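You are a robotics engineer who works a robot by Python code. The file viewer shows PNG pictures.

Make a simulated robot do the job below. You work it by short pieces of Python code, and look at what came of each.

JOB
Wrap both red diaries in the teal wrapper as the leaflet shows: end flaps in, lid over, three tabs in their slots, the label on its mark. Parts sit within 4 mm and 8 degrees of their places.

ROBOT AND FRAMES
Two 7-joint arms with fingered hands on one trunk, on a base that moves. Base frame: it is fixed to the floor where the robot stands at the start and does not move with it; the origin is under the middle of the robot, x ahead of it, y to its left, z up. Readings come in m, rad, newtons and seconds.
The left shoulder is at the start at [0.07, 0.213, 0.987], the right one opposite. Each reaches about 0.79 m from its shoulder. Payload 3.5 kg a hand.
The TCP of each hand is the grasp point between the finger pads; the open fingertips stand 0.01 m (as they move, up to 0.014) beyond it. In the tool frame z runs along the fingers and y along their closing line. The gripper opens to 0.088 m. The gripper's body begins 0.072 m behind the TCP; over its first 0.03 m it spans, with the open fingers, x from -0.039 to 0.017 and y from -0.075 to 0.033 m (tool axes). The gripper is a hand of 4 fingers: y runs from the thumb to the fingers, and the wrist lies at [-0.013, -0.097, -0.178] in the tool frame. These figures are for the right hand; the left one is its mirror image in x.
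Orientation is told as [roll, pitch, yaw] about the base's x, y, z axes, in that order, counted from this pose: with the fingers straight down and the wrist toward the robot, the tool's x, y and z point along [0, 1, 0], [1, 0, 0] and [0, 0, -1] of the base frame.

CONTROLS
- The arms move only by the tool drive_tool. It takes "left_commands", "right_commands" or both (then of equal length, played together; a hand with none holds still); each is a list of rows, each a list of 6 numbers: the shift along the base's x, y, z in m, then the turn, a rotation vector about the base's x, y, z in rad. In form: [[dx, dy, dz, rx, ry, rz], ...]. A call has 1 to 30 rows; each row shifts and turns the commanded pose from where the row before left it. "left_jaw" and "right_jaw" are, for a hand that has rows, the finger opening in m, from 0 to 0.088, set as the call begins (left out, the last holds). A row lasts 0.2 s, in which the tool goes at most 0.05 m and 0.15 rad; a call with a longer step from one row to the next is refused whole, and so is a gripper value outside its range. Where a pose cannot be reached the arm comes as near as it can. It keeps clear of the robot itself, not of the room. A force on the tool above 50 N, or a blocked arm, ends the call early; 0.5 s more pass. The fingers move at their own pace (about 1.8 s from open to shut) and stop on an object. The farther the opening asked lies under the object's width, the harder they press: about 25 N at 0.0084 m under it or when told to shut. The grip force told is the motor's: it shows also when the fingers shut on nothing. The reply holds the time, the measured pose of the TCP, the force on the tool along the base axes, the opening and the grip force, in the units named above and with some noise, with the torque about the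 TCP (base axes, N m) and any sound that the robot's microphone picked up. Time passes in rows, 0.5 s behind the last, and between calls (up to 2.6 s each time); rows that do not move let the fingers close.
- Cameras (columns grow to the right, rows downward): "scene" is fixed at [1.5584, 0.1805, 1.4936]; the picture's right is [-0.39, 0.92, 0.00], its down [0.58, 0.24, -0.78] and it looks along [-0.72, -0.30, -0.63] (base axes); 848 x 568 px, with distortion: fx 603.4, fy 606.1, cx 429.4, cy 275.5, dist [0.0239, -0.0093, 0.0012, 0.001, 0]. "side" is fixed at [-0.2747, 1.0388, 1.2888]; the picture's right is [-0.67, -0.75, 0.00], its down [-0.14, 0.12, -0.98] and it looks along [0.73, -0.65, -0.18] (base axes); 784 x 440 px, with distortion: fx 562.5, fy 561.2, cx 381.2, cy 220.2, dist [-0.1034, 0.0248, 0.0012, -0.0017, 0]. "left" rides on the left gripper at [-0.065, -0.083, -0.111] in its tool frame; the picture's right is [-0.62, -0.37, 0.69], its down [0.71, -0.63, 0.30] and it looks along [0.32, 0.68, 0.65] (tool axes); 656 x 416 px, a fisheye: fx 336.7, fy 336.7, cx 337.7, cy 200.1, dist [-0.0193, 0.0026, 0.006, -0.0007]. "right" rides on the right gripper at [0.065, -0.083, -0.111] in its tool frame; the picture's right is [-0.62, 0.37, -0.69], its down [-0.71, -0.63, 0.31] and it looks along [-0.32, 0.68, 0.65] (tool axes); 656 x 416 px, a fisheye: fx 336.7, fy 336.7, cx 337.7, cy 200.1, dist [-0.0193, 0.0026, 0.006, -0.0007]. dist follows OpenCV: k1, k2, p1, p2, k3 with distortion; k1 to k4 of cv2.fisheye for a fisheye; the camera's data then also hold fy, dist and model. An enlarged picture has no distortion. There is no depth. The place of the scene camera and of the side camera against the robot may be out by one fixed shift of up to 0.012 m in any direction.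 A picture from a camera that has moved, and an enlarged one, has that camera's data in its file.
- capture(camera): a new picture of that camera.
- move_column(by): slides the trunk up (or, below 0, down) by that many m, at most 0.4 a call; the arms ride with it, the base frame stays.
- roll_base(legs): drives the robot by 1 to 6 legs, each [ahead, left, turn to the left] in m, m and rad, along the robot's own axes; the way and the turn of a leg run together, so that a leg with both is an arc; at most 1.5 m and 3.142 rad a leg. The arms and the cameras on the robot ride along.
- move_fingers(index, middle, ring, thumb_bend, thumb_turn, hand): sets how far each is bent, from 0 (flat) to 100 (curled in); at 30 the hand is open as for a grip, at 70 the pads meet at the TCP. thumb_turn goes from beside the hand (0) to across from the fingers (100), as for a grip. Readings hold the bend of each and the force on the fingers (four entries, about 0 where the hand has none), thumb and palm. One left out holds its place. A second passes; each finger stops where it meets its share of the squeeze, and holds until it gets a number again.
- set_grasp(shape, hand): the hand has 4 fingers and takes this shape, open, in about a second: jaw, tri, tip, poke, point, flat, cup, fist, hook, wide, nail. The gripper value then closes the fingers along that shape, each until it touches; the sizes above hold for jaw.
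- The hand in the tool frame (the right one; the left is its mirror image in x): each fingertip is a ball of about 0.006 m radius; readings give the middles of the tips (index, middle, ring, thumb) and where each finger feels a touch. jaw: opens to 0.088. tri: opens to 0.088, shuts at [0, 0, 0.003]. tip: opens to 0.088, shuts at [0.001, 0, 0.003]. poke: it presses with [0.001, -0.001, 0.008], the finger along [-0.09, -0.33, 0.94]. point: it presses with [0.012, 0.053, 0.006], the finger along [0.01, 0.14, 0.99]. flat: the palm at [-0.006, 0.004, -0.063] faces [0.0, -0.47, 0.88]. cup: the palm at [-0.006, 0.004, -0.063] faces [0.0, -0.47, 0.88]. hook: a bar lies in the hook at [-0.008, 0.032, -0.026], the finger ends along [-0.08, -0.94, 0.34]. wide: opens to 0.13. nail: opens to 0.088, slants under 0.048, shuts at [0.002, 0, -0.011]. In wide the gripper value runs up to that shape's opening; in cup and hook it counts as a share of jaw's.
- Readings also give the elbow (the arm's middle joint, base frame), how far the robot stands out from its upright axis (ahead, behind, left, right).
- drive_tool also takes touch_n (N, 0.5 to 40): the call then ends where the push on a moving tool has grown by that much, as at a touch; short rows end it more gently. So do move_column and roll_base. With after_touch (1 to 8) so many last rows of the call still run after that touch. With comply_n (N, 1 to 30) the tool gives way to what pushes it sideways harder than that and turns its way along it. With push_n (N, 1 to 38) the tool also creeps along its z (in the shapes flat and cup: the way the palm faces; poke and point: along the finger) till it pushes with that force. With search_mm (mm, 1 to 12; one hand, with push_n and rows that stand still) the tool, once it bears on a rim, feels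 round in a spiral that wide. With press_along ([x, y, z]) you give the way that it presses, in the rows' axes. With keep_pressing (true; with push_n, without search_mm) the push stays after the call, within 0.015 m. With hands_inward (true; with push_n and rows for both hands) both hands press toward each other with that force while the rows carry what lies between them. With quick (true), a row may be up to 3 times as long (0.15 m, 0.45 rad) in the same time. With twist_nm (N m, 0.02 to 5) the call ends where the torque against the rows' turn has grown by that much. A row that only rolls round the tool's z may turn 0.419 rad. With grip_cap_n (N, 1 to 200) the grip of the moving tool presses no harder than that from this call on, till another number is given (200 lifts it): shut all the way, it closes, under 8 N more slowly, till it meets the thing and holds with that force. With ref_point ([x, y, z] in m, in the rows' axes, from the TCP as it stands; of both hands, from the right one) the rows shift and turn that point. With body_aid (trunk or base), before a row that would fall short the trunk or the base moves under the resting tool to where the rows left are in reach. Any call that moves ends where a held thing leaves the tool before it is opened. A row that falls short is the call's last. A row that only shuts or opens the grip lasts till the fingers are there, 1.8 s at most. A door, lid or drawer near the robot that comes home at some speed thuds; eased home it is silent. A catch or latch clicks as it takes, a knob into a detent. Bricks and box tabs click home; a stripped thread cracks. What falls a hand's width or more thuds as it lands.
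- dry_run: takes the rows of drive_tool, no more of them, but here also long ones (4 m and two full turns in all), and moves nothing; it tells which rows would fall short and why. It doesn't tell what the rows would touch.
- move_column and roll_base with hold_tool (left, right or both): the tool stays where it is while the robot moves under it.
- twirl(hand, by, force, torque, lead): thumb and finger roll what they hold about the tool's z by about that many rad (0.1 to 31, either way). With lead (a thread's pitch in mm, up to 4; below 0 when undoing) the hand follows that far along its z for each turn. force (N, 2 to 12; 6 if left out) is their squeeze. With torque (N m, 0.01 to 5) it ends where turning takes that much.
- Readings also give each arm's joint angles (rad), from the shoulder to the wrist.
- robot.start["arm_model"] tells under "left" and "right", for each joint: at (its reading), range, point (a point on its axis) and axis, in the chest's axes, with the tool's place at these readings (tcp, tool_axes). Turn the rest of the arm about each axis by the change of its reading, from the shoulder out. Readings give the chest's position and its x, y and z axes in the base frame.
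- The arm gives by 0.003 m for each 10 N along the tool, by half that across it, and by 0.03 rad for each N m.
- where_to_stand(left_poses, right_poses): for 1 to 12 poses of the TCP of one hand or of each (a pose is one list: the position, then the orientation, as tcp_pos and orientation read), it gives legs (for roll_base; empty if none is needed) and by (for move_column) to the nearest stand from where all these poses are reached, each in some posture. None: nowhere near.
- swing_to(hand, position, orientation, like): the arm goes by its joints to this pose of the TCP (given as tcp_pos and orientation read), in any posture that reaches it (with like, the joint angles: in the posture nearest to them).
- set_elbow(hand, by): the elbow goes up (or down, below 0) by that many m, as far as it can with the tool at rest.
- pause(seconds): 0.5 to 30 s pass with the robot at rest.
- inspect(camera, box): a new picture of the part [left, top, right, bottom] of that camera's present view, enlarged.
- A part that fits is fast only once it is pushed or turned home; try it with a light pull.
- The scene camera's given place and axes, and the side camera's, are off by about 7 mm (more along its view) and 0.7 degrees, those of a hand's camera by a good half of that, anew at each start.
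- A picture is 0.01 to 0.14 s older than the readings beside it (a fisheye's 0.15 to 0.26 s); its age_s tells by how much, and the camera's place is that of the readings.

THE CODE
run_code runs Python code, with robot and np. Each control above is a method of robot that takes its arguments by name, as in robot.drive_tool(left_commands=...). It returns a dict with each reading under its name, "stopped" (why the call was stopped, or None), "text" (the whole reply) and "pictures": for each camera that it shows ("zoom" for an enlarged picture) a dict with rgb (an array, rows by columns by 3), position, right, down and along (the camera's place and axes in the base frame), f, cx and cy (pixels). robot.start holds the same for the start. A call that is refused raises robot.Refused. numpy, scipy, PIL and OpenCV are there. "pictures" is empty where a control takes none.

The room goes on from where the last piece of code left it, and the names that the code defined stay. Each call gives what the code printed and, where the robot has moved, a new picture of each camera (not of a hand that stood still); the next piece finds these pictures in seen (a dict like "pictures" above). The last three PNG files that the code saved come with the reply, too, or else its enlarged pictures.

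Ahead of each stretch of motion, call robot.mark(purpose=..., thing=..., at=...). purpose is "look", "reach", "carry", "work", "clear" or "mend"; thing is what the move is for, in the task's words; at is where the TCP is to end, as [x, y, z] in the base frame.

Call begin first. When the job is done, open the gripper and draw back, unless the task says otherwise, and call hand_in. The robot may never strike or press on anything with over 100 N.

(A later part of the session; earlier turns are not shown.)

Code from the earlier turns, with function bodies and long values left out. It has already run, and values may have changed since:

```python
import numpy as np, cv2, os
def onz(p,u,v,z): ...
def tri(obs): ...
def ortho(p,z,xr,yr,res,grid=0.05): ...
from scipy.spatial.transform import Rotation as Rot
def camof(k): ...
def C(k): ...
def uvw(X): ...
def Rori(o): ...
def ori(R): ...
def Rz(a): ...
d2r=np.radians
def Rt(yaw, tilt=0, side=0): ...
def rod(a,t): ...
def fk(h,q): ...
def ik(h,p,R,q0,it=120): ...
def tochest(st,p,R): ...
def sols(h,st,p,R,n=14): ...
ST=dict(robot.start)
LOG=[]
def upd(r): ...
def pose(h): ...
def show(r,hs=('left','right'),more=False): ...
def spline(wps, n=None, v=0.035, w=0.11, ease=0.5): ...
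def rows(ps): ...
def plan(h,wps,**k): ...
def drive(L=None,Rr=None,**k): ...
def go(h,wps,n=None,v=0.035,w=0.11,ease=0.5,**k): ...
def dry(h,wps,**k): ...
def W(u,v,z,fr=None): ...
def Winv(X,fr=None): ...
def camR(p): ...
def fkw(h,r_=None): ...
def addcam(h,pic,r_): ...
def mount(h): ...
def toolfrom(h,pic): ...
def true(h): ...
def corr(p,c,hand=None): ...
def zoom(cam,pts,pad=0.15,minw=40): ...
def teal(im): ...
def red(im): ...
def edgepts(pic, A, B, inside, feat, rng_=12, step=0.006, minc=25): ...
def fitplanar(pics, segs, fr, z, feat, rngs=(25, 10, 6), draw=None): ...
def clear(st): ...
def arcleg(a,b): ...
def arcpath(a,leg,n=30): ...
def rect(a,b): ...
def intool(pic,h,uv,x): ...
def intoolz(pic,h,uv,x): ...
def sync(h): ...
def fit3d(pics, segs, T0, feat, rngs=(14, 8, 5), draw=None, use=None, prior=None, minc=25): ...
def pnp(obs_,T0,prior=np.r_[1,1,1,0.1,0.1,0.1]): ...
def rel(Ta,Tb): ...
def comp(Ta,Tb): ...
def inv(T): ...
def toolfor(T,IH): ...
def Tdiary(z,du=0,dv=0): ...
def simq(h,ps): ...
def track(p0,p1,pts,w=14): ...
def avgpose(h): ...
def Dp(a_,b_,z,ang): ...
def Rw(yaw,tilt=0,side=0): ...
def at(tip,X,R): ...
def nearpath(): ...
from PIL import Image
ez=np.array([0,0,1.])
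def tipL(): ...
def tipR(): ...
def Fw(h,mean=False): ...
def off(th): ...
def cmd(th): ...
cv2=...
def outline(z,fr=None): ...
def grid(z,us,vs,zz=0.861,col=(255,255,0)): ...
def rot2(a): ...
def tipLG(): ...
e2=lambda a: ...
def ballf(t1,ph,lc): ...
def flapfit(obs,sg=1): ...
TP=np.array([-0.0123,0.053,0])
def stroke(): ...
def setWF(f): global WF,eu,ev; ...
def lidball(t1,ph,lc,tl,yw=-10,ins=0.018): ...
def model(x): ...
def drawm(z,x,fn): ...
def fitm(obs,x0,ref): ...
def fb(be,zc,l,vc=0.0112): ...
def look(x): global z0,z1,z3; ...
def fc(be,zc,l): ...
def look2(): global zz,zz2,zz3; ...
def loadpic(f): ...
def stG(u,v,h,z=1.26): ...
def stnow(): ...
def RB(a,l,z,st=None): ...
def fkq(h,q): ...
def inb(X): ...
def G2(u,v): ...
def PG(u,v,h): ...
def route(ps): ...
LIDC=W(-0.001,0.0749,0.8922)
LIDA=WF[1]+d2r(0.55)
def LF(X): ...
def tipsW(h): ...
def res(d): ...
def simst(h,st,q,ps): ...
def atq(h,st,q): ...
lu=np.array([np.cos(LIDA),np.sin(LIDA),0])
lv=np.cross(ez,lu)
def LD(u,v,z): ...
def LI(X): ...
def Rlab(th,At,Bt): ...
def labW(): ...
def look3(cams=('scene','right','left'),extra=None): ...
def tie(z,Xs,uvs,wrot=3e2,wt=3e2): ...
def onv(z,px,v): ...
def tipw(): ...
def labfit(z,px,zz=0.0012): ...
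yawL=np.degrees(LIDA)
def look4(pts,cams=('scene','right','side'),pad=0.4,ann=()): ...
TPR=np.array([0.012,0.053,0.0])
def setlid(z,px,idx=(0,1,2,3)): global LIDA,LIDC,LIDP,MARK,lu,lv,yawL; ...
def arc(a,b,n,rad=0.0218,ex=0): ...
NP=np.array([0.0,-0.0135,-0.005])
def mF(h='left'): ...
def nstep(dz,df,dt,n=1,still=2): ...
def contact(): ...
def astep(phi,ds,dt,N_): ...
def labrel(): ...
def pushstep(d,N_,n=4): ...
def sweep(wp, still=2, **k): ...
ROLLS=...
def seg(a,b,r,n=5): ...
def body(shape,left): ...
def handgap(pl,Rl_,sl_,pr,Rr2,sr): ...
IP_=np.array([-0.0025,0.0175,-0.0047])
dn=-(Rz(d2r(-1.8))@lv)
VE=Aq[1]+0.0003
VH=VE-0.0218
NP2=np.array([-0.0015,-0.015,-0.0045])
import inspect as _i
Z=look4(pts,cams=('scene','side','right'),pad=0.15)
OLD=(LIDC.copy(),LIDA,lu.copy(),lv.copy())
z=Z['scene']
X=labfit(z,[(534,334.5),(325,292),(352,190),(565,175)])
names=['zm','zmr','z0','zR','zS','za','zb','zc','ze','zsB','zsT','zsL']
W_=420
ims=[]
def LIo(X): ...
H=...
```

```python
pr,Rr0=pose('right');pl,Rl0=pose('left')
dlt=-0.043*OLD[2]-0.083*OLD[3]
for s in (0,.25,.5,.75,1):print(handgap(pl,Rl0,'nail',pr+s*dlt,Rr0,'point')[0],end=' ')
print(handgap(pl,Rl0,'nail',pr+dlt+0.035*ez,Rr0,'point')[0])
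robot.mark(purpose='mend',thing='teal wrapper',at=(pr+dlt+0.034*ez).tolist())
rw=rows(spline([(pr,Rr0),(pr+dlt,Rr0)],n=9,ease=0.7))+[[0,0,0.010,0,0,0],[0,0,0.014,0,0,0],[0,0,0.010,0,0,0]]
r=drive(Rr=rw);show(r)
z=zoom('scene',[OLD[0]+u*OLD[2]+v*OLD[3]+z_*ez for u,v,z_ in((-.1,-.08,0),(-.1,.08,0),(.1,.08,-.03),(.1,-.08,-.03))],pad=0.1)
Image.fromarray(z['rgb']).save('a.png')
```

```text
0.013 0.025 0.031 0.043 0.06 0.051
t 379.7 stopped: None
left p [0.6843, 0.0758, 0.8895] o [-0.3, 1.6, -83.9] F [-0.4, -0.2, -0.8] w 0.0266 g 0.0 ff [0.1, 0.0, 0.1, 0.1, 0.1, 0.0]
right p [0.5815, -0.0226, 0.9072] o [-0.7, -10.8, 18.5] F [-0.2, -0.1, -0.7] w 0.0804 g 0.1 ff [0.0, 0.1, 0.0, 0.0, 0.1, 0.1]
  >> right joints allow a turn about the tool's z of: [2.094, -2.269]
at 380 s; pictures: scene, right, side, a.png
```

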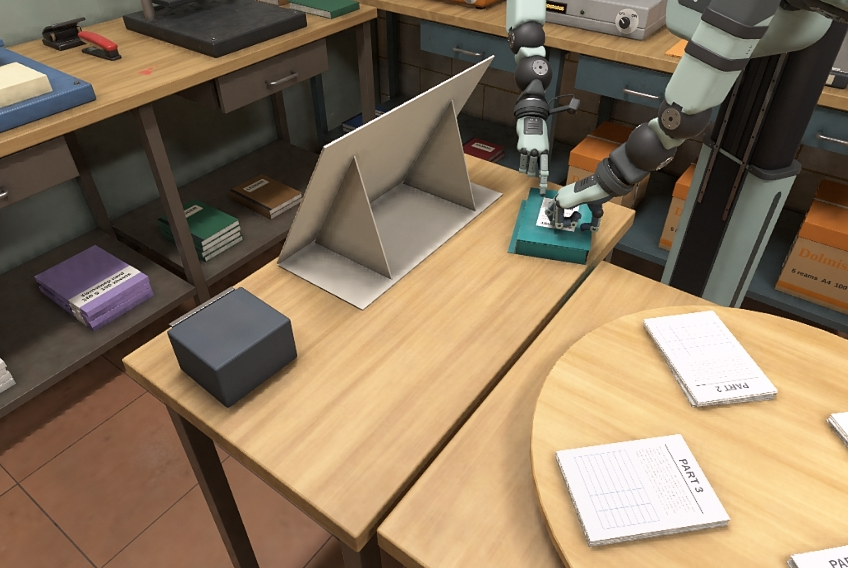

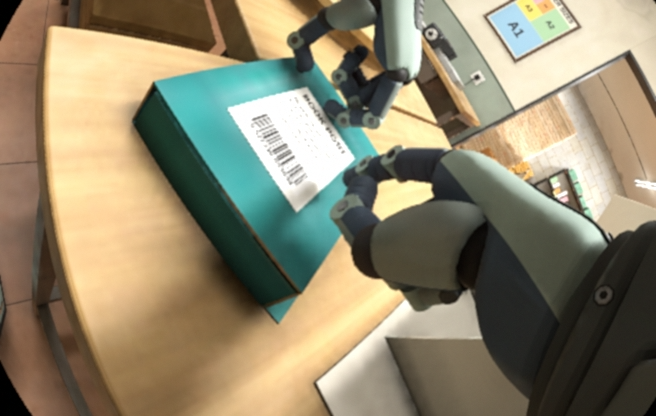

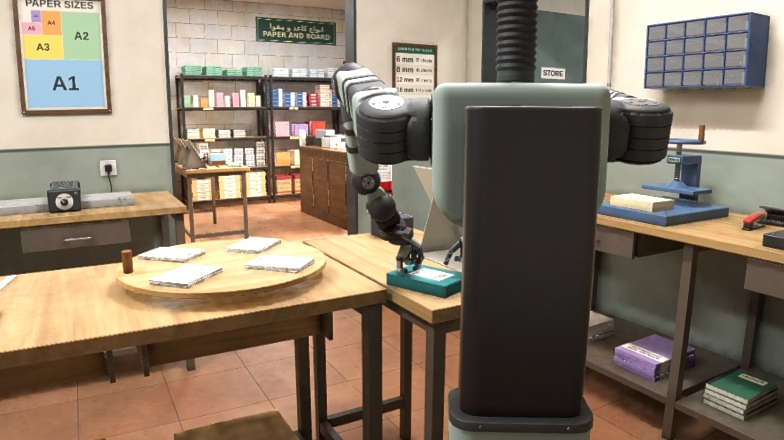

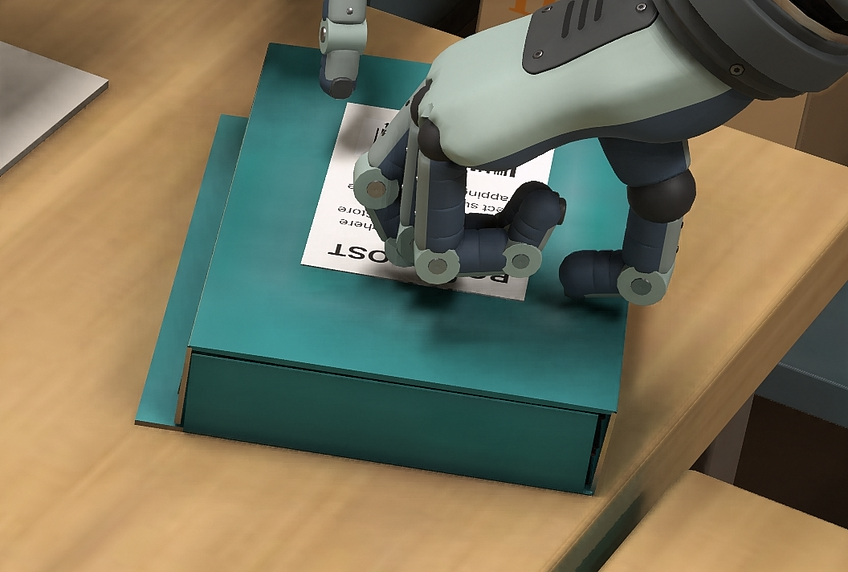

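```python
setlid(z,[(269,43),(616,412),(188,346.5)],idx=(0,2,3))
print(LIDC,yawL)
for q in [(524.5,300),(301,264),(347,102)]:print(LI(onz(z,*q,0.8934)).round(4))
for h in('left','right'):print(h,LI(avgpose(h)[0]).round(4),[LI(t).round(4) for t in tipsW(h)])
z1=zoom('scene',[LD(0.09,-0.075,-0.032),LD(0.09,-0.05,-0.032),LD(0.04,-0.07,-0.03),LD(0.088,-0.06,0)],pad=0.1,minw=20)
Image.fromarray((255*(z1['rgb']/255.)**0.6).astype(np.uint8)).save('a.png')
z2=zoom('left',[LD(0.045,0.04,0),LD(0.0,0.04,0),LD(0.045,-0.0,0),LD(0.0,0.0,0.02)],pad=0.3,minw=20)
Image.fromarray(z2['rgb']).save('b.png')
z3=zoom('right',[LD(0.045,0.05,0),LD(0.0,0.05,0),LD(0.045,-0.0,0),LD(0.0,0.0,0.02)],pad=0.3,minw=20)
Image.fromarray(z3['rgb']).save('c.png')
```

```text
lid moved [-0.047  -0.0886] 3.46 res 0.0003
[0.64821603 0.04262514 0.8922    ] 7.936997945417055
[0.0407 0.0314 0.0012]
[ 0.0388 -0.0344  0.0012]
[-0.0561 -0.032   0.0012]
left [ 0.0403  0.0277 -0.0018] [array([0.039 , 0.0082, 0.0089]), array([0.0485, 0.0291, 0.0388]), array([0.0615, 0.0326, 0.0444]), array([0.039 , 0.0458, 0.0115])]
right [-0.0761 -0.0548  0.0154] [array([-0.0281, -0.0347,  0.0252]), array([-0.0899, -0.0648,  0.0619]), array([-0.0897, -0.0784,  0.0656]), array([-0.0582, -0.0355,  0.0417])]
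at 380 s; pictures: a.png, b.png, c.png
```

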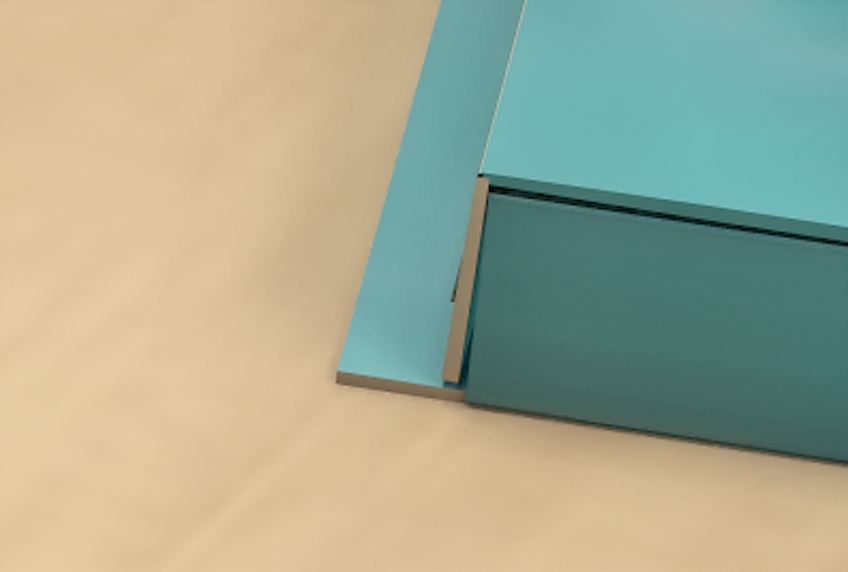

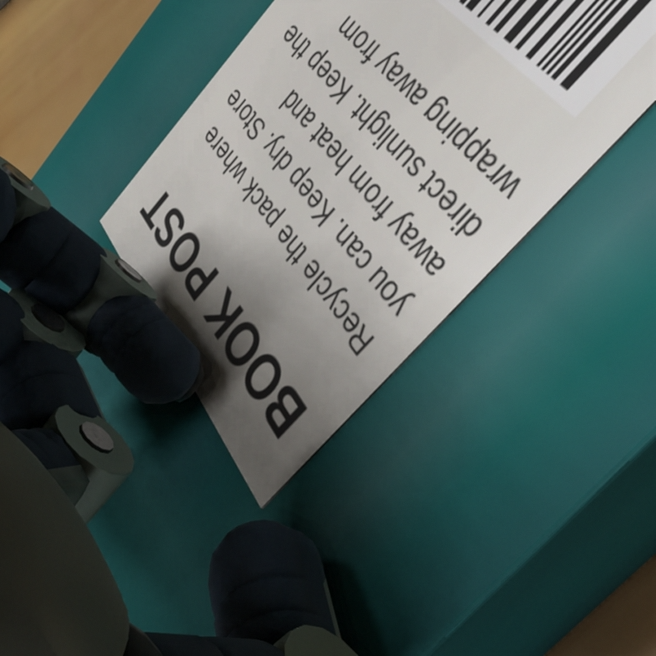

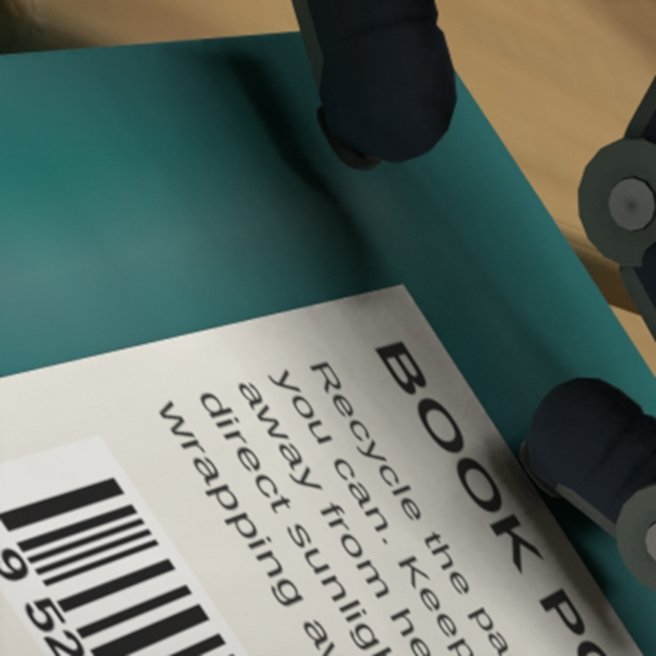

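```python
names=['zr2','zr3','zd3','zrB','zdB','zrT','zdT','zrL','zdL','zsH','zA','zB']
W_=420;ims=[]
for n in names:
    im=Image.fromarray(globals()[n]['rgb']);im.thumbnail((W_,W_));c=Image.new('RGB',(W_,W_));c.paste(im,(0,0));a=np.array(c);cv2.putText(a,n,(5,W_-10),0,0.8,(255,255,0),2);ims.append(a)
Image.fromarray(np.vstack([np.hstack(ims[i:i+4]) for i in range(0,12,4)])).save('a.png')
for i in range(85,130):
    r=LOG[i]
    try:
        print(i,r['t'],'L',LIo(r['left_tcp_pos']).round(3),np.degrees(r['left_orientation']).round(0),r['left_contact_force'],r['left_width'],'| R',LIo(r['right_tcp_pos']).round(3),np.degrees(r['right_orientation']).round(0),r['right_contact_force'],r['right_width'],r['right_gripper_force'],r['stopped'])
    except Exception as e:print(i,e)
```

```text
85 193.5 L [ 0.015 -0.048 -0.02 ] [  -0.  -24. -177.] [0.2, 0.3, 1.3] 0.0003 | R [-0.082  0.004 -0.02 ] [  0. -22. -27.] [-1.6, 0.4, 7.9] 0.0807 0.0 None
86 197.7 L [ 0.015 -0.049 -0.021] [   0.  -24. -177.] [0.0, -0.5, 4.9] 0.0003 | R [-0.096  0.197 -0.101] [ -1. -49.  -6.] [-0.3, 1.0, 0.6] 0.0807 0.1 None
87 200.4 L [ 0.015 -0.048 -0.022] [   0.  -24. -177.] [-0.7, -0.8, 7.4] 0.0807 | R [-0.102  0.137  0.046] [  0. -44.  -7.] [-0.1, 0.5, 0.1] 0.0807 0.0 None
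88 202.9 L [ 0.015 -0.049 -0.022] [   0.  -24. -177.] [-0.5, -0.5, 7.7] 0.0807 | R [-0.119  0.017  0.055] [  0. -34.  -6.] [0.2, 0.0, 0.2] 0.0 0.0 None
89 206.4 L [ 0.033 -0.137  0.003] [  0. -18. 166.] [0.2, 0.2, 0.3] 0.0807 | R [-0.127 -0.036 -0.014] [  0. -25.  -7.] [-1.3, 0.2, 0.8] 0.0 0.1 None
90 210.3 L [ 0.046 -0.11  -0.004] [ -9. -15. 168.] [0.0, 0.7, 1.5] 0.0807 | R [-0.062  0.084 -0.01 ] [ -0. -14. -26.] [0.3, 0.0, 0.9] 0.0 0.0 None
91 213.8 L [ 0.048 -0.098 -0.028] [ -9. -15. 168.] [0.2, -4.2, 2.2] 0.0807 | R [-0.06   0.082 -0.011] [  0. -14. -27.] [-1.2, 1.3, 2.4] 0.0 0.2 None
92 216.2 L [ 0.046 -0.101 -0.025] [ -9. -15. 168.] [-0.2, -1.1, 0.7] 0.0807 | R [-0.053  0.098 -0.012] [ -0.  -3. -31.] [-0.4, 2.3, 0.3] 0.0 0.0 None
93 218.6 L [ 0.045 -0.089 -0.028] [ -9. -15. 169.] [0.7, -5.2, 0.6] 0.0807 | R [-0.054  0.096 -0.013] [ -0.  -3. -31.] [-1.9, 6.8, 0.0] 0.0 0.1 None
94 220.3 L [ 0.047 -0.089 -0.03 ] [ -9. -15. 168.] [1.9, -6.0, 1.9] 0.0 | R [-0.053  0.097 -0.014] [ -0.  -3. -30.] [-0.8, 5.4, -0.4] 0.0 0.0 None
95 221.8 L [ 0.047 -0.093 -0.033] [ -9. -15. 168.] [0.4, -2.7, 1.4] 0.0 | R [-0.051  0.097 -0.015] [ -0.  -3. -31.] [-0.4, 3.6, -0.9] 0.0809 0.1 None
96 223.2 L [ 0.046 -0.094 -0.034] [ -9. -15. 168.] [0.6, -2.5, 1.4] 0.0806 | R [-0.053  0.095 -0.013] [ -0.  -3. -31.] [-0.3, 2.9, 0.1] 0.0 0.1 None
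97 224.7 L [ 0.046 -0.092 -0.028] [ -9. -15. 168.] [0.3, -3.7, 0.1] 0.0002 | R [-0.053  0.095 -0.013] [ -0.  -3. -31.] [0.2, 2.7, 0.0] 0.0 0.0 None
98 226.3 L [ 0.046 -0.092 -0.037] [ -9. -15. 168.] [-1.0, -2.0, 1.0] 0.0804 | R [-0.053  0.095 -0.013] [ -0.  -3. -31.] [-0.2, 2.0, 0.0] 0.0 0.1 None
99 229.1 L [ 0.047 -0.092 -0.037] [ -9. -15. 168.] [0.0, 0.2, 1.0] 0.0804 | R [-0.068 -0.032 -0.001] [  0.  -8. -27.] [-0.5, -1.0, -0.2] 0.0 0.1 None
100 230.8 L [ 0.047 -0.092 -0.037] [ -9. -15. 168.] [0.3, -0.8, -1.0] 0.0 | R [-0.068 -0.034 -0.007] [  0. -10. -27.] [-0.9, -0.3, 11.4] 0.0 0.0 None
101 234.5 L [ 0.144 -0.021 -0.024] [  -0.  -15. -174.] [2.2, 0.2, 0.4] 0.0808 | R [-0.066 -0.034 -0.006] [  0. -10. -27.] [-0.8, -0.5, 11.3] 0.0805 0.1 None
102 235.8 L [ 0.143 -0.021 -0.025] [  -0.  -15. -174.] [5.7, 0.8, 1.9] 0.0808 | R [-0.066 -0.034 -0.005] [  0. -10. -27.] [-0.6, -0.7, 11.7] 0.0805 0.1 None
103 238.3 L [ 0.143 -0.021 -0.026] [  -0.  -15. -174.] [7.5, 0.9, -1.3] 0.0001 | R [-0.068 -0.034 -0.006] [  0. -10. -27.] [-2.2, 0.8, 11.5] 0.0805 0.0 None
104 240.4 L [ 0.162 -0.021 -0.025] [  -0.  -15. -174.] [0.5, -0.2, 0.9] 0.0001 | R [-0.068 -0.034 -0.006] [  0. -10. -27.] [-3.1, 0.7, 11.6] 0.0805 0.1 None
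105 241.9 L [ 0.181 -0.021  0.014] [  -0.  -15. -174.] [0.4, -0.2, 0.2] 0.0001 | R [-0.083 -0.032  0.038] [  0.  -8. -27.] [-0.2, 0.4, 0.3] 0.0805 0.1 None
106 249.0 L [-0.046 -0.127  0.307] [   0.  -38. -162.] [0.1, -0.8, -0.4] 0.0001 | R [-0.315 -0.07   0.307] [  2.  85. 118.] [1.2, -0.3, 0.5] 0.0805 0.0 None
107 249.9 L [-0.046 -0.126  0.307] [   0.  -38. -163.] [1.0, 0.2, -0.1] 0.0001 | R [-0.315 -0.07   0.308] [  2.  85. 118.] [0.8, -0.5, -0.2] 0.078 0.0 None
108 256.7 L [-0.047 -0.127  0.307] [   0.  -38. -163.] [0.3, -1.5, -0.2] 0.0001 | R [-0.314 -0.07   0.327] [  2.  85. 118.] [-0.6, 0.4, -0.3] 0.0402 0.0 None
109 262.2 L [-0.053  0.238  0.308] [  0. -38. -55.] [0.4, 0.3, 0.3] 0.0001 | R [-0.028 -0.034  0.328] [   3.   85. -134.] [-0.4, 0.5, 0.1] 0.0329 0.0 None
110 266.7 L [-0.017 -0.213  0.307] [  0. -38. -38.] [0.2, 0.5, 0.1] 0.0001 | R [ 0.088 -0.467  0.328] [   2.   85. -118.] [0.6, -0.6, 0.7] 0.0329 0.1 None
111 269.1 L [ 0.112 -0.193  0.307] [  0. -38. -26.] [0.0, -0.2, -0.6] 0.0001 | R [ 0.268 -0.418  0.328] [   2.   85. -106.] [-0.2, -0.9, -0.8] 0.0329 0.1 None
112 272.1 L [ 0.113 -0.193  0.307] [  0. -38. -26.] [-0.4, 0.0, -0.1] 0.0001 | R [ 0.386 -0.502  0.042] [   5.   89. -101.] [0.1, -0.8, 0.0] 0.0329 0.0 None
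113 273.4 L [ 0.112 -0.193  0.307] [  0. -38. -26.] [-0.4, -0.1, -0.2] 0.0001 | R [ 0.401 -0.476  0.043] [   2.   89. -104.] [0.2, -0.3, 0.5] 0.0203 0.1 None
114 275.0 L [ 0.112 -0.193  0.307] [  0. -38. -26.] [0.0, 0.0, 0.3] 0.0001 | R [ 0.401 -0.476  0.043] [   5.   89. -101.] [1.0, 0.8, -0.3] 0.0 9.7 None
115 276.6 L [ 0.112 -0.193  0.307] [  0. -38. -26.] [0.1, 0.5, 0.2] 0.0001 | R [ 0.403 -0.469  0.072] [   6.   89. -100.] [0.1, 0.1, 0.4] 0.0 10.6 None
116 279.4 L [ 0.112 -0.193  0.307] [  0. -38. -26.] [-0.9, -0.3, -0.3] 0.0001 | R [ 0.28  -0.422  0.323] [  -0.   85. -104.] [0.4, 0.4, -0.6] 0.0 9.8 None
117 282.9 L [-0.071 -0.193  0.308] [  0. -38. -55.] [0.4, 1.3, 0.0] 0.0001 | R [-0.036 -0.476  0.322] [   0.   85. -133.] [-1.2, -0.7, 0.1] 0.0 9.9 None
118 288.6 L [0.108 0.075 0.308] [   0.  -38. -107.] [0.3, 0.0, 0.7] 0.0001 | R [-0.093 -0.126  0.324] [  0.  85. 175.] [0.2, 0.3, -0.4] 0.0 9.9 None
119 291.7 L [0.05 0.13 0.04] [  0. -16. -91.] [0.3, 0.2, 0.1] 0.0001 | R [-0.029  0.005  0.047] [  11.   68. -160.] [-0.5, 0.0, -0.3] 0.0 10.2 None
120 293.5 L [0.054 0.054 0.01 ] [ -0. -17. -91.] [1.2, 0.3, 0.9] 0.0001 | R [-0.033  0.006  0.033] [  11.   68. -160.] [0.7, 0.0, -0.1] 0.0 9.8 None
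121 295.5 L [ 0.055  0.054 -0.002] [  0.  -8. -91.] [-1.2, -0.5, 1.6] 0.0001 | R [-0.034  0.006  0.033] [  11.   68. -160.] [0.2, -0.5, -0.1] 0.0 10.2 stopped in row 8 (left hand): the force on the tool changed by as much as was asked; the commanded pose now lies on the row's line, as far along as the tool got
122 298.5 L [ 0.058  0.054 -0.002] [  0.  -8. -91.] [-0.8, 0.1, 0.5] 0.0807 | R [-0.117  0.003  0.101] [  11.   68. -160.] [0.4, 0.0, 0.4] 0.0108 0.0 None
123 301.7 L [0.052 0.056 0.016] [ -0.  -8. -91.] [-0.4, -0.4, -0.3] 0.0807 | R [-0.034  0.006  0.032] [  11.   68. -160.] [0.2, 0.0, 0.8] 0.0121 0.1 None
124 303.1 L [ 0.052  0.055 -0.   ] [ -0.  -8. -91.] [0.8, -0.8, -0.9] 0.0807 | R [-0.034  0.005  0.033] [  11.   68. -160.] [0.8, -0.8, -0.3] 0.0121 0.1 None
125 304.8 L [ 0.051  0.055 -0.005] [ -0.  -9. -91.] [0.7, 1.1, 5.7] 0.0 | R [-0.034  0.006  0.033] [  11.   68. -160.] [0.3, 0.3, 0.1] 0.0121 0.1 None
126 307.4 L [ 0.051  0.055 -0.005] [ -0.  -9. -91.] [-2.3, -1.2, 6.4] 0.0 | R [-0.058  0.006  0.036] [  11.   68. -160.] [-0.3, -0.3, -0.1] 0.0106 0.1 None
127 309.9 L [ 0.059  0.057 -0.003] [ -0.  -8. -91.] [-0.6, -1.3, 2.8] 0.0 | R [-0.058  0.005  0.036] [  11.   68. -160.] [0.0, 0.3, 0.1] 0.0106 0.0 None
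128 312.7 L [-0.045  0.053 -0.001] [  0.  -8. -91.] [0.2, -0.4, 0.2] 0.0 | R [-0.127 -0.003  0.1  ] [  11.   68. -160.] [0.0, 0.9, -0.5] 0.0106 0.1 None
129 314.6 L [-0.037  0.053 -0.004] [  0.  -8. -91.] [-0.8, -0.8, 0.3] 0.0805 | R [-0.127 -0.003  0.1  ] [  11.   68. -160.] [0.8, -1.1, 0.7] 0.0106 0.1 None
at 380 s; pictures: a.png
```

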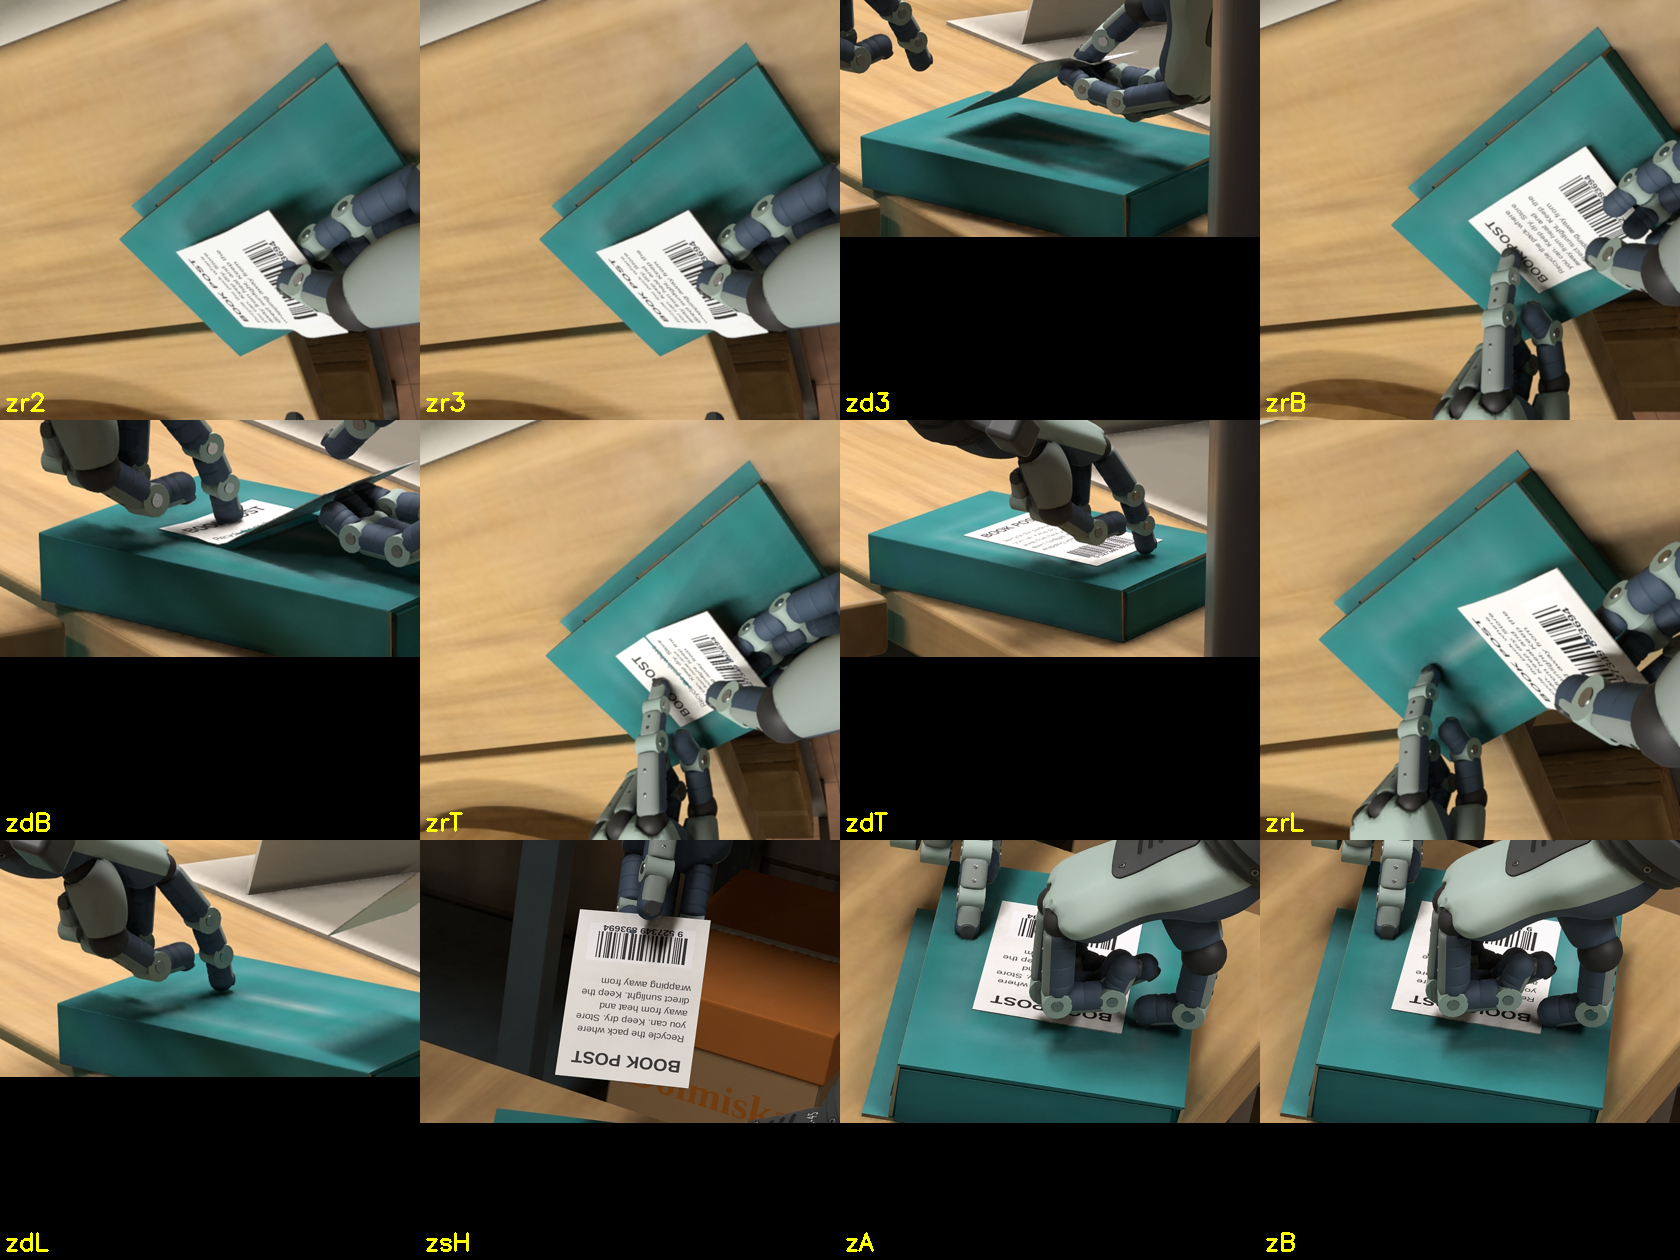

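```python
dn=Rz(d2r(yawL-1.7))@np.array([0,-1,0.]);du=np.cross(dn,ez)*-1
print(dn,du,lu)
RL0=pose('left')[1]
pL0=LD(0.034,0.021,-0.0055)
ip=pL0+RL0@np.array(IP_)
axL=np.cross(dn,ez)
def lrot(deg):
    Q=Rot.from_rotvec(axL*d2r(deg)).as_matrix();return ip+Q@(pL0-ip),Q@RL0
for deg in(0,-22,-30):
    p_,R_=lrot(deg);print(deg,'nail',LI(p_+R_@np.array(NP2)).round(4),'knuckle',LI(p_+R_@np.array((-.005,.035,-.036))).round(4),LI(p_+R_@np.array((-.003,.028,-.02))).round(4))
for yw in(10,0,-10):
  for sd_ in(0,-15,-25):
    RR=Rt(yawL+yw,12,sd_);o=[]
    for deg,b in((0,(0.0135,0.042,0.0075)),(-22,(0.0135,0.036,0.0075)),(-30,(0.0135,0.031,0.012)),(0,(0.0135,0.024,0.016))):
        p_,R_=lrot(deg);g=handgap(p_,R_,'nail',*at(TPR,LD(*b),RR),'point');o.append((g[0],g[3]))
    pr_,_=at(TPR,LD(0.0135,0.042,0.0075),RR);B=body('point',False);low=np.sort((pr_+B[:,:3]@RR.T)[6:,2]-B[6:,3]-0.8922)[0]
    q,e,el=simq('right',spline([pose('right'),(pr_,RR)],n=10))[-1]
    print(yw,sd_,o,'low %.4f'%low,'finger dir',(np.array([lu,lv,ez])@RR@np.array([.03,.3,.95])).round(2),q.round(2),np.round(e,4))
```

```text
[ 0.10864129 -0.99408102  0.        ] [ 0.99408102  0.10864129 -0.        ] [0.9904205  0.13808412 0.        ]
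0 nail [ 0.033   0.0359 -0.0006] knuckle [ 0.0281 -0.0148  0.0295] [ 0.0302 -0.0074  0.0137]
-22 nail [0.0329 0.0333 0.0115] knuckle [ 0.0278 -0.025   0.0204] [ 0.0301 -0.0123  0.0085]
-30 nail [0.0329 0.0312 0.0156] knuckle [ 0.0277 -0.0278  0.0162] [ 0.03   -0.0135  0.0063]
10 0 [(np.float64(0.007), np.float64(0.019)), (np.float64(0.01), np.float64(0.024)), (np.float64(0.009), np.float64(0.024)), (np.float64(0.013), np.float64(0.016))] low 0.0077 finger dir [ 0.48  0.11 -0.87] [ 1.68  0.01  0.67  1.71 -0.12  0.39 -1.21] 0.0001
10 -15 [(np.float64(0.007), np.float64(0.018)), (np.float64(0.01), np.float64(0.026)), (np.float64(0.009), np.float64(0.026)), (np.float64(0.013), np.float64(0.02))] low 0.0063 finger dir [ 0.52 -0.13 -0.84] [ 1.7  -0.09  0.69  1.81  0.02  0.73 -1.23] 0.0
10 -25 [(np.float64(0.007), np.float64(0.018)), (np.float64(0.01), np.float64(0.029)), (np.float64(0.009), np.float64(0.029)), (np.float64(0.013), np.float64(0.021))] low 0.0046 finger dir [ 0.53 -0.29 -0.79] [ 1.67 -0.15  0.74  1.83  0.19  0.94 -1.21] 0.0
0 0 [(np.float64(0.007), np.float64(0.018)), (np.float64(0.01), np.float64(0.025)), (np.float64(0.009), np.float64(0.024)), (np.float64(0.013), np.float64(0.018))] low 0.0077 finger dir [ 0.49  0.03 -0.87] [ 1.66 -0.01  0.72  1.79  0.    0.61 -1.05] 0.0002
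0 -15 [(np.float64(0.007), np.float64(0.017)), (np.float64(0.01), np.float64(0.026)), (np.float64(0.009), np.float64(0.026)), (np.float64(0.013), np.float64(0.02))] low 0.0063 finger dir [ 0.49 -0.22 -0.84] [ 1.65 -0.13  0.81  1.82  0.33  0.9  -0.96] 0.0
0 -25 [(np.float64(0.007), np.float64(0.017)), (np.float64(0.01), np.float64(0.028)), (np.float64(0.009), np.float64(0.029)), (np.float64(0.013), np.float64(0.018))] low 0.0046 finger dir [ 0.48 -0.37 -0.79] [ 1.55 -0.18  0.93  1.79  0.66  1.07 -0.89] 0.0
-10 0 [(np.float64(0.007), np.float64(0.017)), (np.float64(0.01), np.float64(0.025)), (np.float64(0.009), np.float64(0.025)), (np.float64(0.013), np.float64(0.018))] low 0.0077 finger dir [ 0.49 -0.06 -0.87] [ 1.62 -0.05  0.82  1.82  0.22  0.8  -0.83] 0.0
-10 -15 [(np.float64(0.007), np.float64(0.015)), (np.float64(0.01), np.float64(0.026)), (np.float64(0.009), np.float64(0.026)), (np.float64(0.013), np.float64(0.018))] low 0.0063 finger dir [ 0.44 -0.3  -0.84] [ 1.53 -0.17  0.99  1.77  0.76  1.02 -0.65] 0.0
-10 -25 [(np.float64(0.007), np.float64(0.015)), (np.float64(0.01), np.float64(0.028)), (np.float64(0.009), np.float64(0.028)), (np.float64(0.013), np.float64(0.015))] low 0.0046 finger dir [ 0.4  -0.45 -0.79] [ 1.4  -0.26  1.1   1.66  1.17  1.15 -0.52] 0.0
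at 380 s; pictures: none, as the robot has not moved
```

```python
RRp=Rt(yawL+5,14,-18)
pl,Rl0=avgpose('left');pr,Rr0=pose('right')
wR=[at(TPR,LD(-0.010,0.020,0.022),Rt(yawL+7,13,-10)),at(TPR,LD(0.006,0.042,0.014),RRp),at(TPR,LD(0.0135,0.042,0.0085),RRp)]
psR=spline([(pr,Rr0)]+wR,v=0.022,w=0.08)
tl=LD(0.034,0.021,-0.0012)
psL=spline([(pl,Rl0),((pl+tl)/2+0.001*ez,Rl0),(tl,Rl0)],n=len(psR)-1)
print(len(psR),[handgap(a[0],a[1],'nail',b[0],b[1],'point')[0] for a,b in zip(psL,psR)])
robot.mark(purpose='mend',thing='label',at=psR[-1][0].tolist())
r=drive(L=rows(psL),Rr=rows(psR));show(r)
for h in('left','right'):print(h,LI(avgpose(h)[0]).round(4),[LI(t).round(4) for t in tipsW(h)])
ROI=[LD(0.048,0.05,0),LD(0.0,0.05,0),LD(0.048,-0.005,0),LD(0.0,-0.005,0.025)]
Z=look4(ROI,cams=('scene','right','left'),pad=0.2)
```

```text
8 [np.float64(0.052), np.float64(0.045), np.float64(0.039), np.float64(0.037), np.float64(0.035), np.float64(0.024), np.float64(0.016), np.float64(0.007)]
t 382.2 stopped: None
left p [0.6795, 0.0665, 0.8914] o [-0.3, 1.6, -83.9] F [0.5, 0.1, 0.2] w 0.0266 g 0.0 ff [0.0, 0.0, 0.0, 0.0, 0.0, 0.0]
right p [0.6074, 0.0627, 0.8918] o [-17.6, -13.9, 12.8] F [0.6, 0.2, -1.2] w 0.0804 g 0.0 ff [0.0, 0.0, 0.0, 0.0, 0.0, 0.0]
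  >> left joints allow a turn about the tool's z of: [3.142, -1.571]
  >> right joints allow a turn about the tool's z of: [1.745, -1.396]
left [0.033  0.0204 0.0001] [array([0.0317, 0.0009, 0.0107]), array([0.0411, 0.0218, 0.0407]), array([0.054 , 0.0252, 0.0463]), array([0.0316, 0.0385, 0.0134])]
right [-0.0387  0.0263  0.0006] [array([0.0112, 0.0412, 0.0101]), array([-0.0573,  0.0319,  0.0461]), array([-0.0596,  0.02  ,  0.0534]), array([-0.0197,  0.0494,  0.0227])]
at 382 s; pictures: scene, right, left, side, z_scene.png, z_right.png, z_left.png
```

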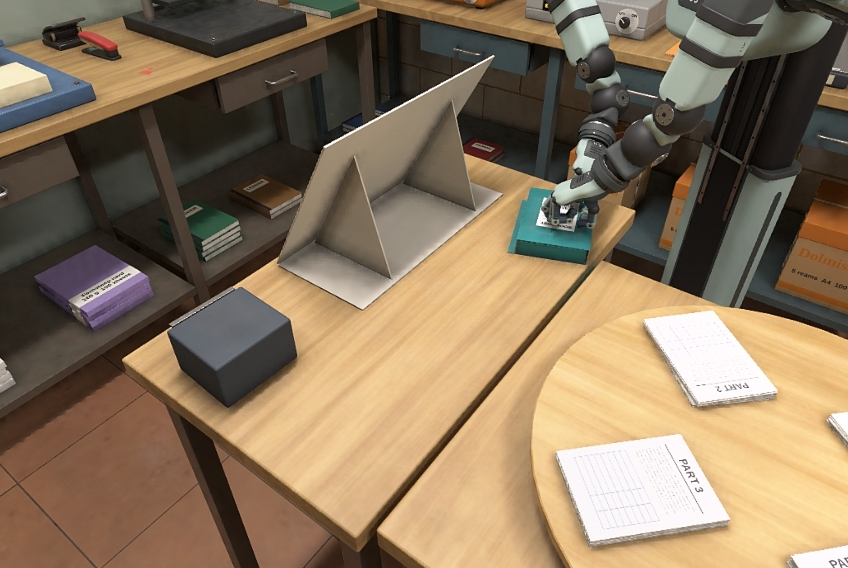

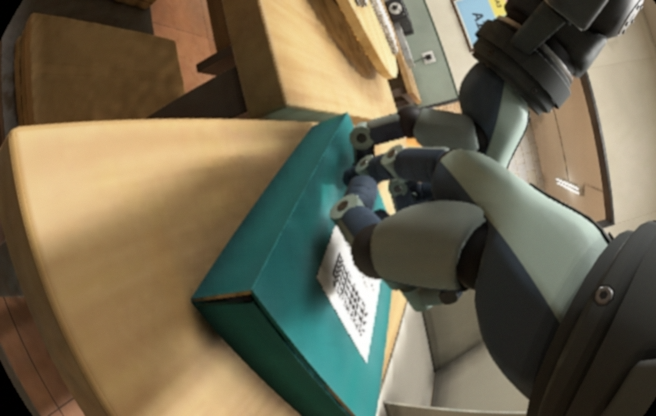

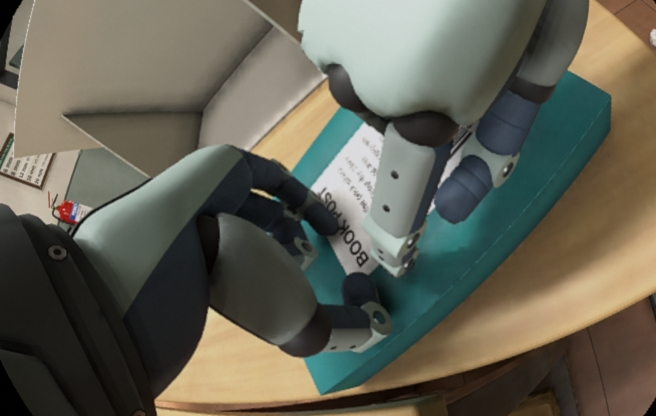

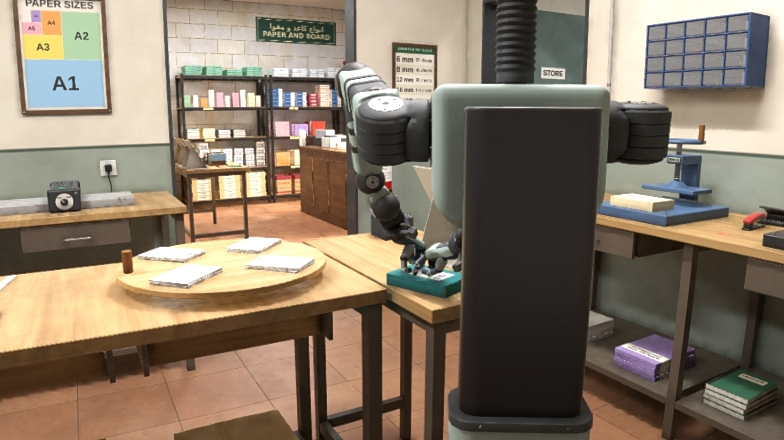

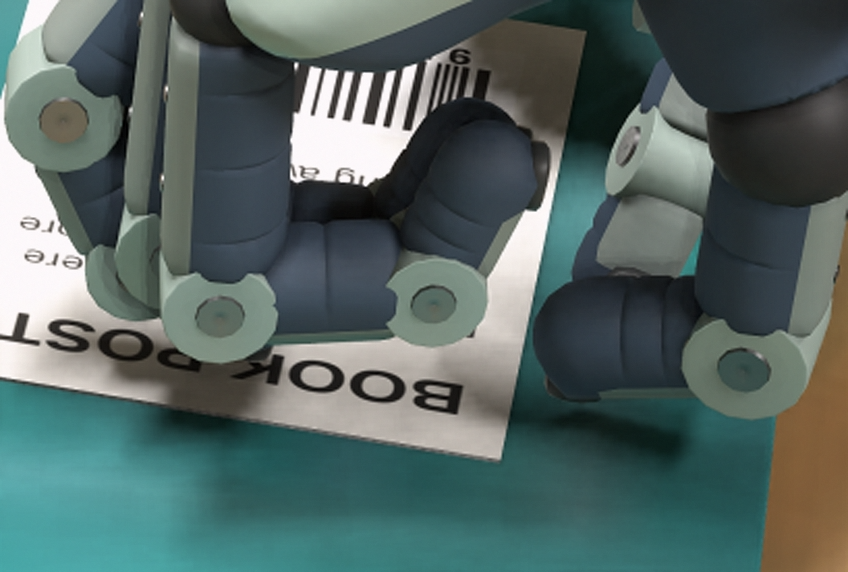

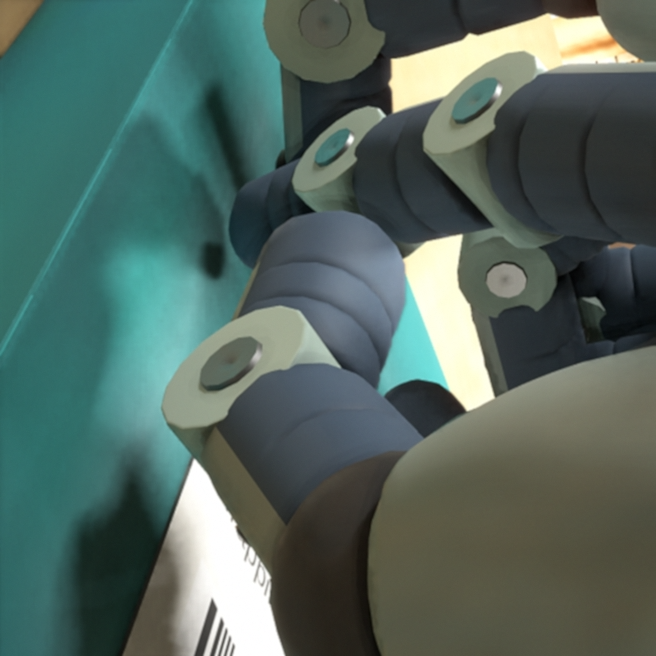

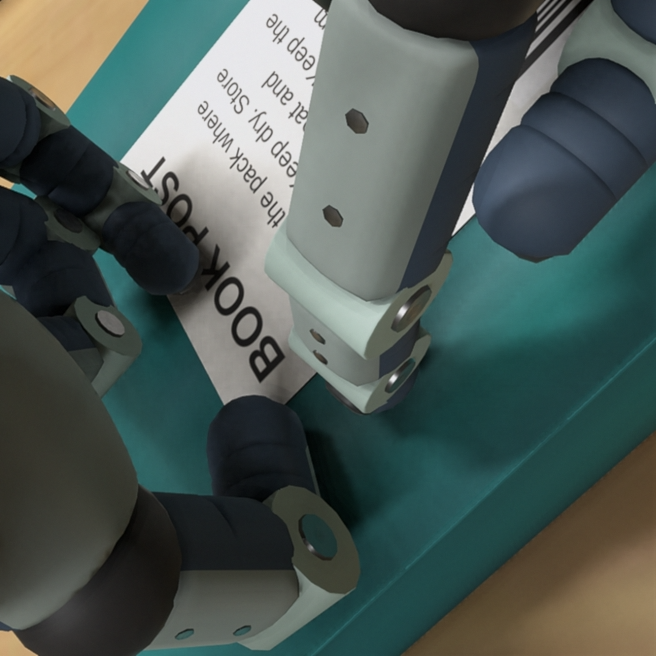

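```python
def rep(r,hs=('left',)):
    for h in hs:
        p,R=avgpose(h);t=r.get(h+'_touch');F=np.array(r.get(h+'_mean force',r[h+'_contact_force']))
        print(r['t'],h,'tcp',LI(p).round(4),'ori',np.degrees(ST[h+'_orientation']).round(1),'w',ST[h+'_width'],'g',ST[h+'_gripper_force'],'F(uvz)',np.array([F@lu,F@lv,F[2]]).round(2),'ff',ST[h+'_finger forces'],r['stopped'])
        tp=ST[h+'_fingertips'];print('   tips',LI(p+R@np.array(tp[0])).round(4),LI(p+R@np.array(tp[3])).round(4),tp[0],tp[3],ST[h+'_bend'])
        if t:print('   touch',[None if (x is None or isinstance(x,str)) else (LI(p+R@np.array(x)).round(4),x) for x in t])
robot.mark(purpose='mend',thing='label',at=LD(0.033,0.0205,-0.006).tolist())
r=drive(L=[[0.0005*lu[0],0.0005*lu[1],-0.0025,0,0,0],[0.0005*lu[0],0.0005*lu[1],-0.002,0,0,0]]+[[0]*6]*4,push_n=12,press_along=[0,0,-1]);rep(r)
Z=look4(ROI,cams=('scene','left'),pad=0.2)
```

```text
383.7 left tcp [ 0.0339  0.0168 -0.0055] ori [ -0.3   0.7 -83.8] w 0.0247 g 0.0 F(uvz) [-0.04  1.29 13.59] ff [11.4, 0.0, 0.0, 0.0, 2.4, 0.0] None
   tips [ 0.0316 -0.      0.0048] [0.0333 0.036  0.0058] [-0.0018, 0.0168, -0.0105] [-0.0012, -0.0193, -0.011] [71.0, 93.0, 95.0, 50.0, 100.0]
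   touch [(array([ 0.028 ,  0.0024, -0.0002]), [-0.0054, 0.0145, -0.0054]), None, None, (array([ 0.0366,  0.0313, -0.0002]), [0.0022, -0.0146, -0.0051])]
at 384 s; pictures: scene, left, side, z_scene.png, z_left.png
```

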